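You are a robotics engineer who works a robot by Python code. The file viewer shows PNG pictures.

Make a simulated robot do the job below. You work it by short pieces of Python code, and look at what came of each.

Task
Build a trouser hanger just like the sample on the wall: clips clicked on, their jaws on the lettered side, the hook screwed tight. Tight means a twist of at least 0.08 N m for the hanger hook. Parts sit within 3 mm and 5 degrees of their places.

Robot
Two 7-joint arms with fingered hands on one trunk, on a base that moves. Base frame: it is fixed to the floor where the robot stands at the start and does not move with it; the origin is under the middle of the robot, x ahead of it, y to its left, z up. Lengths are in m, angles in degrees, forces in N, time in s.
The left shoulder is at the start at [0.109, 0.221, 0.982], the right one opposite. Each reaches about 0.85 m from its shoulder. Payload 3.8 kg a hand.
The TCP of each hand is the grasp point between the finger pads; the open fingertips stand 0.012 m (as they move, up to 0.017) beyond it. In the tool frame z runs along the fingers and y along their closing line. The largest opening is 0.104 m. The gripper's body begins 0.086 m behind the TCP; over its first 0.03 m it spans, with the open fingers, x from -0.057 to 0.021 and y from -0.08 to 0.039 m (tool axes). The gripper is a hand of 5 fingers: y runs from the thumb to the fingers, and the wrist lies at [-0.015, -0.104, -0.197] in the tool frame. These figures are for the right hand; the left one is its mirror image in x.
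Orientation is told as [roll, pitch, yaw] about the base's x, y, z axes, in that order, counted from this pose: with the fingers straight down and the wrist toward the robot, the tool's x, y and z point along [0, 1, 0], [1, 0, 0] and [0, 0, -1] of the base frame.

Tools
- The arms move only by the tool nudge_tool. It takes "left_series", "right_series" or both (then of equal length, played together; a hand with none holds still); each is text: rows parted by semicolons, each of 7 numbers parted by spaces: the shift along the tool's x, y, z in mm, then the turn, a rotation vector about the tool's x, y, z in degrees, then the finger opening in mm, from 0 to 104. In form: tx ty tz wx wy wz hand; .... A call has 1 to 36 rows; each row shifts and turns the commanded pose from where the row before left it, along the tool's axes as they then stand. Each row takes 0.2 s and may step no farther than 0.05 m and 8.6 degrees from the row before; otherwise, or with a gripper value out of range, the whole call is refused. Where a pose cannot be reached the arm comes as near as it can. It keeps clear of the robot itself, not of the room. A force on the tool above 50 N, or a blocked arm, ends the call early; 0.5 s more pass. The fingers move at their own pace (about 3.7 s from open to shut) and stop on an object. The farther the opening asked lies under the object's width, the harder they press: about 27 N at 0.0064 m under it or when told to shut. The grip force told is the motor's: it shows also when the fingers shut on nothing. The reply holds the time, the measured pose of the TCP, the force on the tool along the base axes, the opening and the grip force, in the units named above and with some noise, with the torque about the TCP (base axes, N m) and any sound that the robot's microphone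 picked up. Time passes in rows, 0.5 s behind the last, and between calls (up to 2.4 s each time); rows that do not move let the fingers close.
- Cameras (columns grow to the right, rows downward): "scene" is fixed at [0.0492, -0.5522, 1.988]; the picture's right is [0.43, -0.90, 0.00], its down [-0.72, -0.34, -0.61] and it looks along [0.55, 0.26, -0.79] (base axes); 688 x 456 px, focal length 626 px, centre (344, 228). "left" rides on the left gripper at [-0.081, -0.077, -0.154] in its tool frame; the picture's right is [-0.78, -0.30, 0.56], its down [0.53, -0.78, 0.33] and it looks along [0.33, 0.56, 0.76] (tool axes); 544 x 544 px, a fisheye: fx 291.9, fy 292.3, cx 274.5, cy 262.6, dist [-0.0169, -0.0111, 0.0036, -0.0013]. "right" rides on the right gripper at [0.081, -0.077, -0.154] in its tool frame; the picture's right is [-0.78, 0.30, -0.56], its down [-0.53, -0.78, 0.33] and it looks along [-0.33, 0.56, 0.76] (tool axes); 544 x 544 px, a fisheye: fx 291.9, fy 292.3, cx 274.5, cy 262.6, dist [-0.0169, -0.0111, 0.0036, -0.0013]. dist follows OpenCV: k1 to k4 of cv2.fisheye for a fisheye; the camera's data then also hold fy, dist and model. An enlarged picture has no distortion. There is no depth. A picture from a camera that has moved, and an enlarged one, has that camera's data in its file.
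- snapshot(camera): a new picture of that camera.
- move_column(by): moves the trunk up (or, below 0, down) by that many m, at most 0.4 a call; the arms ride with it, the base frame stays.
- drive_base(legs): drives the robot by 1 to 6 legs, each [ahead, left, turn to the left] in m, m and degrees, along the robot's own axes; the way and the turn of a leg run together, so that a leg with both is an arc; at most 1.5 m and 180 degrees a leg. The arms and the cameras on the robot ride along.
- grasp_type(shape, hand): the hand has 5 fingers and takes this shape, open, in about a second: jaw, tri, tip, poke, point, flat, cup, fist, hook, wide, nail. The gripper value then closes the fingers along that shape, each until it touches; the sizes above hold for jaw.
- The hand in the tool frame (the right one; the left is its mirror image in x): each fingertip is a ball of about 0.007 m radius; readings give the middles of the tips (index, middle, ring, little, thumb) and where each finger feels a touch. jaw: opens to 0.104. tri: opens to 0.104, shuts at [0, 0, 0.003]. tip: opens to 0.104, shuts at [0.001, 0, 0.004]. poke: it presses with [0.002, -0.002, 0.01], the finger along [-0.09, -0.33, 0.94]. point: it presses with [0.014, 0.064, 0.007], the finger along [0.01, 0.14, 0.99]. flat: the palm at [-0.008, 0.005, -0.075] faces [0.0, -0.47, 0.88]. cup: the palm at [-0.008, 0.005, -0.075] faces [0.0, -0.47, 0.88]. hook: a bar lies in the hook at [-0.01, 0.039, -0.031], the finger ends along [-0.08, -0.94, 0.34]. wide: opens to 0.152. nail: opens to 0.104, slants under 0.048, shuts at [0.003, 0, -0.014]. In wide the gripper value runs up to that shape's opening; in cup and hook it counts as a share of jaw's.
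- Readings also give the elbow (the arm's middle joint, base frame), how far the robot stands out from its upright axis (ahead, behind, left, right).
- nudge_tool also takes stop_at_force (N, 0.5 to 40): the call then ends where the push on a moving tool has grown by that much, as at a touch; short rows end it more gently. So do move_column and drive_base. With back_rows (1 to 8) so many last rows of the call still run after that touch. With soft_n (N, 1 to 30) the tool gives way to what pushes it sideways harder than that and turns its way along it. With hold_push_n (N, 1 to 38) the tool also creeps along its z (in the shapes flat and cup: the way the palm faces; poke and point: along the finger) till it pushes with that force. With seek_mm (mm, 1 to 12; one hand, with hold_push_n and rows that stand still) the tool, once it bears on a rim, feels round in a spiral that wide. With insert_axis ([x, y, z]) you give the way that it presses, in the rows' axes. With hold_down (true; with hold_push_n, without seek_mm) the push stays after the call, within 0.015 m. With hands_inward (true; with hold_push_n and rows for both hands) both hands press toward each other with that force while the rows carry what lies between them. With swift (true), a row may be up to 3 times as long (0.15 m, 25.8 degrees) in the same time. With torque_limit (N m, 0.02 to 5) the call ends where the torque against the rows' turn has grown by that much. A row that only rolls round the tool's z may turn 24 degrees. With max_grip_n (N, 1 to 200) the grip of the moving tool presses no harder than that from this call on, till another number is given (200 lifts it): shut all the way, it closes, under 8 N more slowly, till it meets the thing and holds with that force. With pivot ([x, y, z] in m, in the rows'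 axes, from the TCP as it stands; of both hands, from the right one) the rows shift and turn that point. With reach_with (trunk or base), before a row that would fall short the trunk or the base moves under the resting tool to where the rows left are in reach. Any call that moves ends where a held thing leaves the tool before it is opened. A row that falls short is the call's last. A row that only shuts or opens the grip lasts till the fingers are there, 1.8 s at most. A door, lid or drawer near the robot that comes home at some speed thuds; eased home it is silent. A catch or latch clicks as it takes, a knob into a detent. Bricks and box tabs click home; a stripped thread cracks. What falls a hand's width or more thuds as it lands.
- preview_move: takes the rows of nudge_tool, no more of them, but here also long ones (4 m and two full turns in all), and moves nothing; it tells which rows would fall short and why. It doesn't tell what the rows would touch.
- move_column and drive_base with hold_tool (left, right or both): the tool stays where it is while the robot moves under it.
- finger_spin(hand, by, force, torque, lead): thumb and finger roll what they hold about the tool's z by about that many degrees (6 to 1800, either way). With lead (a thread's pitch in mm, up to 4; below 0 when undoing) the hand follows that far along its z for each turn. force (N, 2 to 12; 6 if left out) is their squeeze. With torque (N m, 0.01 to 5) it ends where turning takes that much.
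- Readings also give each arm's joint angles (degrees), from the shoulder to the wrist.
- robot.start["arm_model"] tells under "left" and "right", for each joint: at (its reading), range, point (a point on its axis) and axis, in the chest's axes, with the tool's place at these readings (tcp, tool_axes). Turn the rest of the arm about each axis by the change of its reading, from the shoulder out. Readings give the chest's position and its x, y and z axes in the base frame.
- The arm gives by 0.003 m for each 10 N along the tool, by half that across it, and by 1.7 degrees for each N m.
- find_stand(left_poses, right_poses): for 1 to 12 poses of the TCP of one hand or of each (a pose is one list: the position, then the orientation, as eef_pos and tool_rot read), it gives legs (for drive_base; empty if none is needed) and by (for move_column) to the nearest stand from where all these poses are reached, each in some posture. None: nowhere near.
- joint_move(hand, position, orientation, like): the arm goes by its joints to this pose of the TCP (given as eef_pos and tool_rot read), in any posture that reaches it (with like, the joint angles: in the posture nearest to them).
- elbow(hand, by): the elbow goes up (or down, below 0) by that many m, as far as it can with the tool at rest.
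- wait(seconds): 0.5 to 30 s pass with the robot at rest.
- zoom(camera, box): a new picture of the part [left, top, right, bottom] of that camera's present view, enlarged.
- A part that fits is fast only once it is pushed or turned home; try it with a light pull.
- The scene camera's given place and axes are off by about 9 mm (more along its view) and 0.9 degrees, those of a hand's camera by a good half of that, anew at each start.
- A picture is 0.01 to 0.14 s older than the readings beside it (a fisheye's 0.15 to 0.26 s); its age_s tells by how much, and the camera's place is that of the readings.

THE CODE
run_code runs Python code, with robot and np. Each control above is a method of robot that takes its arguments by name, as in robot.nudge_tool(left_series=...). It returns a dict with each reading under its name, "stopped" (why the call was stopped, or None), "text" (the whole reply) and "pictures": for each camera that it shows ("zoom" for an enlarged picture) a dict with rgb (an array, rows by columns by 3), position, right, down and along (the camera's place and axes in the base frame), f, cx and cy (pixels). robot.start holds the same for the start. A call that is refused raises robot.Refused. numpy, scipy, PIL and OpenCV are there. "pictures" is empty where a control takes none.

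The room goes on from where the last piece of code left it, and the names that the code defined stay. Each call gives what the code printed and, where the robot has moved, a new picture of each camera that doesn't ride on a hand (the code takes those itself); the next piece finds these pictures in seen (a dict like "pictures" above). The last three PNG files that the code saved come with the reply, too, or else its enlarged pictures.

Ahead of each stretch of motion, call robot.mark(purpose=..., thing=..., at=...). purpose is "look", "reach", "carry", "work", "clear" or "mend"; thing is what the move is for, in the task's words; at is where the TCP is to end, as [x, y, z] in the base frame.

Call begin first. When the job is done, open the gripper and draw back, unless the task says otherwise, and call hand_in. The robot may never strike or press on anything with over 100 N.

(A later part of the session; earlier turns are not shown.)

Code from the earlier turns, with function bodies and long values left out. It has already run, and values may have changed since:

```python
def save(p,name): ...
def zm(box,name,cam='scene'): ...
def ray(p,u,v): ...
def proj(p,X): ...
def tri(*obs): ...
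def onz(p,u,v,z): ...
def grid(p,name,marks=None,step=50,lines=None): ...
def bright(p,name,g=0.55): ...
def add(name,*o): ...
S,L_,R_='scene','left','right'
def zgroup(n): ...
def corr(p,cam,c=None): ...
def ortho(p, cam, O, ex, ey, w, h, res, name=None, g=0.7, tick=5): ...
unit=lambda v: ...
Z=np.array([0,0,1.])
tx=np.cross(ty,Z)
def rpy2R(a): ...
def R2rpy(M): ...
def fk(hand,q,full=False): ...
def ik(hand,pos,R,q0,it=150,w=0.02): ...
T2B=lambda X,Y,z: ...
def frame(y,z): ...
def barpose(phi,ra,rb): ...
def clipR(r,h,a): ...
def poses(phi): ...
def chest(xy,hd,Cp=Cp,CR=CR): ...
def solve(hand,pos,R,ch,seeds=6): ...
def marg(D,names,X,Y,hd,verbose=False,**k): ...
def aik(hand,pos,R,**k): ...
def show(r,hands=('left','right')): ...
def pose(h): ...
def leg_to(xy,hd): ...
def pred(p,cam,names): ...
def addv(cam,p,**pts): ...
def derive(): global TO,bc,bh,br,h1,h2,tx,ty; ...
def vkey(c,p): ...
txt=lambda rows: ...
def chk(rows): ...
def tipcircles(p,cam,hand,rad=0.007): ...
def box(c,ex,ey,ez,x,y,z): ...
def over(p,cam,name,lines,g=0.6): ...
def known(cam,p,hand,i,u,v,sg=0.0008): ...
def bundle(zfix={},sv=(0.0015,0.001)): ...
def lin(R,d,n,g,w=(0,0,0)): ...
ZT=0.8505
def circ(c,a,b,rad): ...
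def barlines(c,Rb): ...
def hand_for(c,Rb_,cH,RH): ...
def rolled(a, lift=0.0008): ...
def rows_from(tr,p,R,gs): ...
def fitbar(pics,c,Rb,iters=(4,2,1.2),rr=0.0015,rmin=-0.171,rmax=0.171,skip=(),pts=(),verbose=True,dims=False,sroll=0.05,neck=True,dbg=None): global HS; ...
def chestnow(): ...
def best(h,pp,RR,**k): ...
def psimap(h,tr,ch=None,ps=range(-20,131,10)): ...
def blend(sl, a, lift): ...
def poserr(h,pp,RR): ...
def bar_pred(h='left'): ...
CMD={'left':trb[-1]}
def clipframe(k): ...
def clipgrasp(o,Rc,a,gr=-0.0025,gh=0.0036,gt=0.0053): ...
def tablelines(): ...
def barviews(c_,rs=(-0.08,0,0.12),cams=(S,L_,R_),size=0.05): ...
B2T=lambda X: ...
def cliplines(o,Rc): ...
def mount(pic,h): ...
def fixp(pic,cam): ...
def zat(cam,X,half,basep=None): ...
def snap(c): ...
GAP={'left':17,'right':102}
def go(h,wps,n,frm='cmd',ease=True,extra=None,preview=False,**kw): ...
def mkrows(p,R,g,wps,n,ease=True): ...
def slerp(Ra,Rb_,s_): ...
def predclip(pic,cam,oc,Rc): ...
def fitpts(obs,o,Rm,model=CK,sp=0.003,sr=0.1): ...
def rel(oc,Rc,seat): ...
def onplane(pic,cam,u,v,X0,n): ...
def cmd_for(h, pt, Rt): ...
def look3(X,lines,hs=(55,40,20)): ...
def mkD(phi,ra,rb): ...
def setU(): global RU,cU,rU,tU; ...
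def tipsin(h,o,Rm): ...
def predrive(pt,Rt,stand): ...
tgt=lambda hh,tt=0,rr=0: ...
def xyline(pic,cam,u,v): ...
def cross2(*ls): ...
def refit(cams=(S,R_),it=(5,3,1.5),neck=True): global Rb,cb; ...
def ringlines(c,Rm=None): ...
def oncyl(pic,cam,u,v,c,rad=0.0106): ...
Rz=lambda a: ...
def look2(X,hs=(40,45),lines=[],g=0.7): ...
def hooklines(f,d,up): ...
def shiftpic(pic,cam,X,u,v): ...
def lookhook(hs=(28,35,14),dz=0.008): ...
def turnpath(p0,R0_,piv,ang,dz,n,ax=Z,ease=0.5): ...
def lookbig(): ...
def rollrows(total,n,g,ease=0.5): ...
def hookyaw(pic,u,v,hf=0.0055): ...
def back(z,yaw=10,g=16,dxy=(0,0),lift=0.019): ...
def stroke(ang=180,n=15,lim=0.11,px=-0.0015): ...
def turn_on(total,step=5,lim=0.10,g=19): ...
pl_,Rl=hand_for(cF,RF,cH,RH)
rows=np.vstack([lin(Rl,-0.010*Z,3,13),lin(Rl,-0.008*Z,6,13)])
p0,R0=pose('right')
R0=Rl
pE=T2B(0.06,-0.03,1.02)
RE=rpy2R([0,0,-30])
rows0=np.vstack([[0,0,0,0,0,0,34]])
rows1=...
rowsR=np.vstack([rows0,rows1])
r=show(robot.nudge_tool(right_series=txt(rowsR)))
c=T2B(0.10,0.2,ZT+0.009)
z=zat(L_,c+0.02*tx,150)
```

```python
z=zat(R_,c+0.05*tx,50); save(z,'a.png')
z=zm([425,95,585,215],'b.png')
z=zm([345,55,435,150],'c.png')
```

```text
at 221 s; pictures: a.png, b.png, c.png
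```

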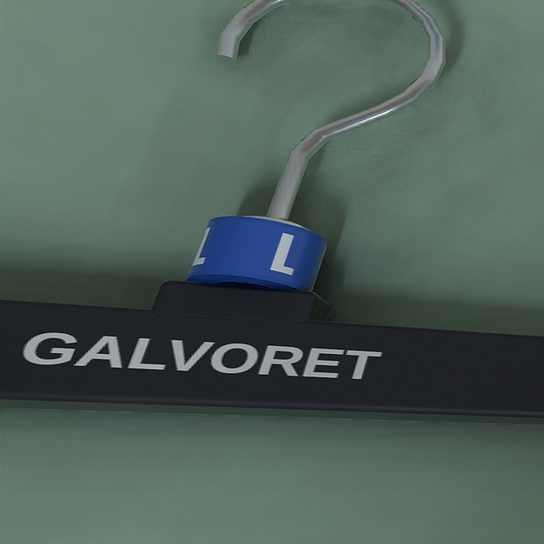

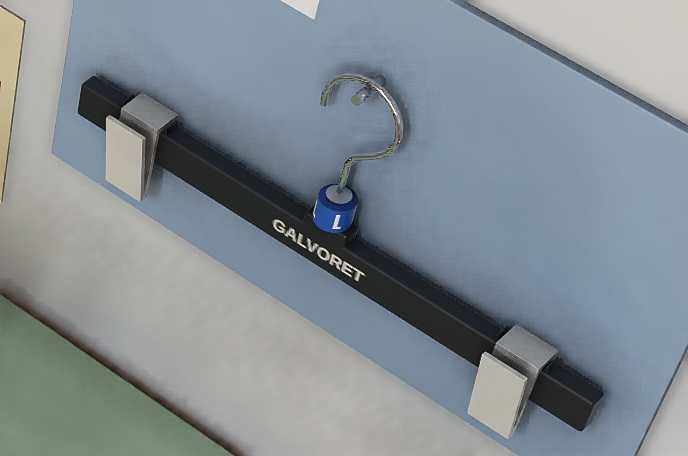

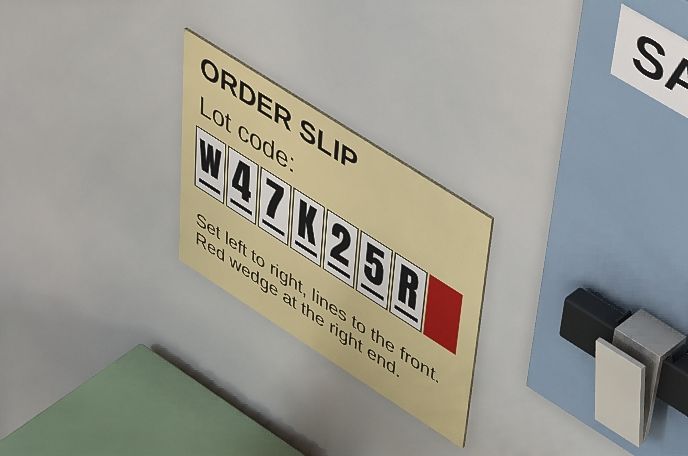

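Request:
hand_in()

```text
Handed in.
```

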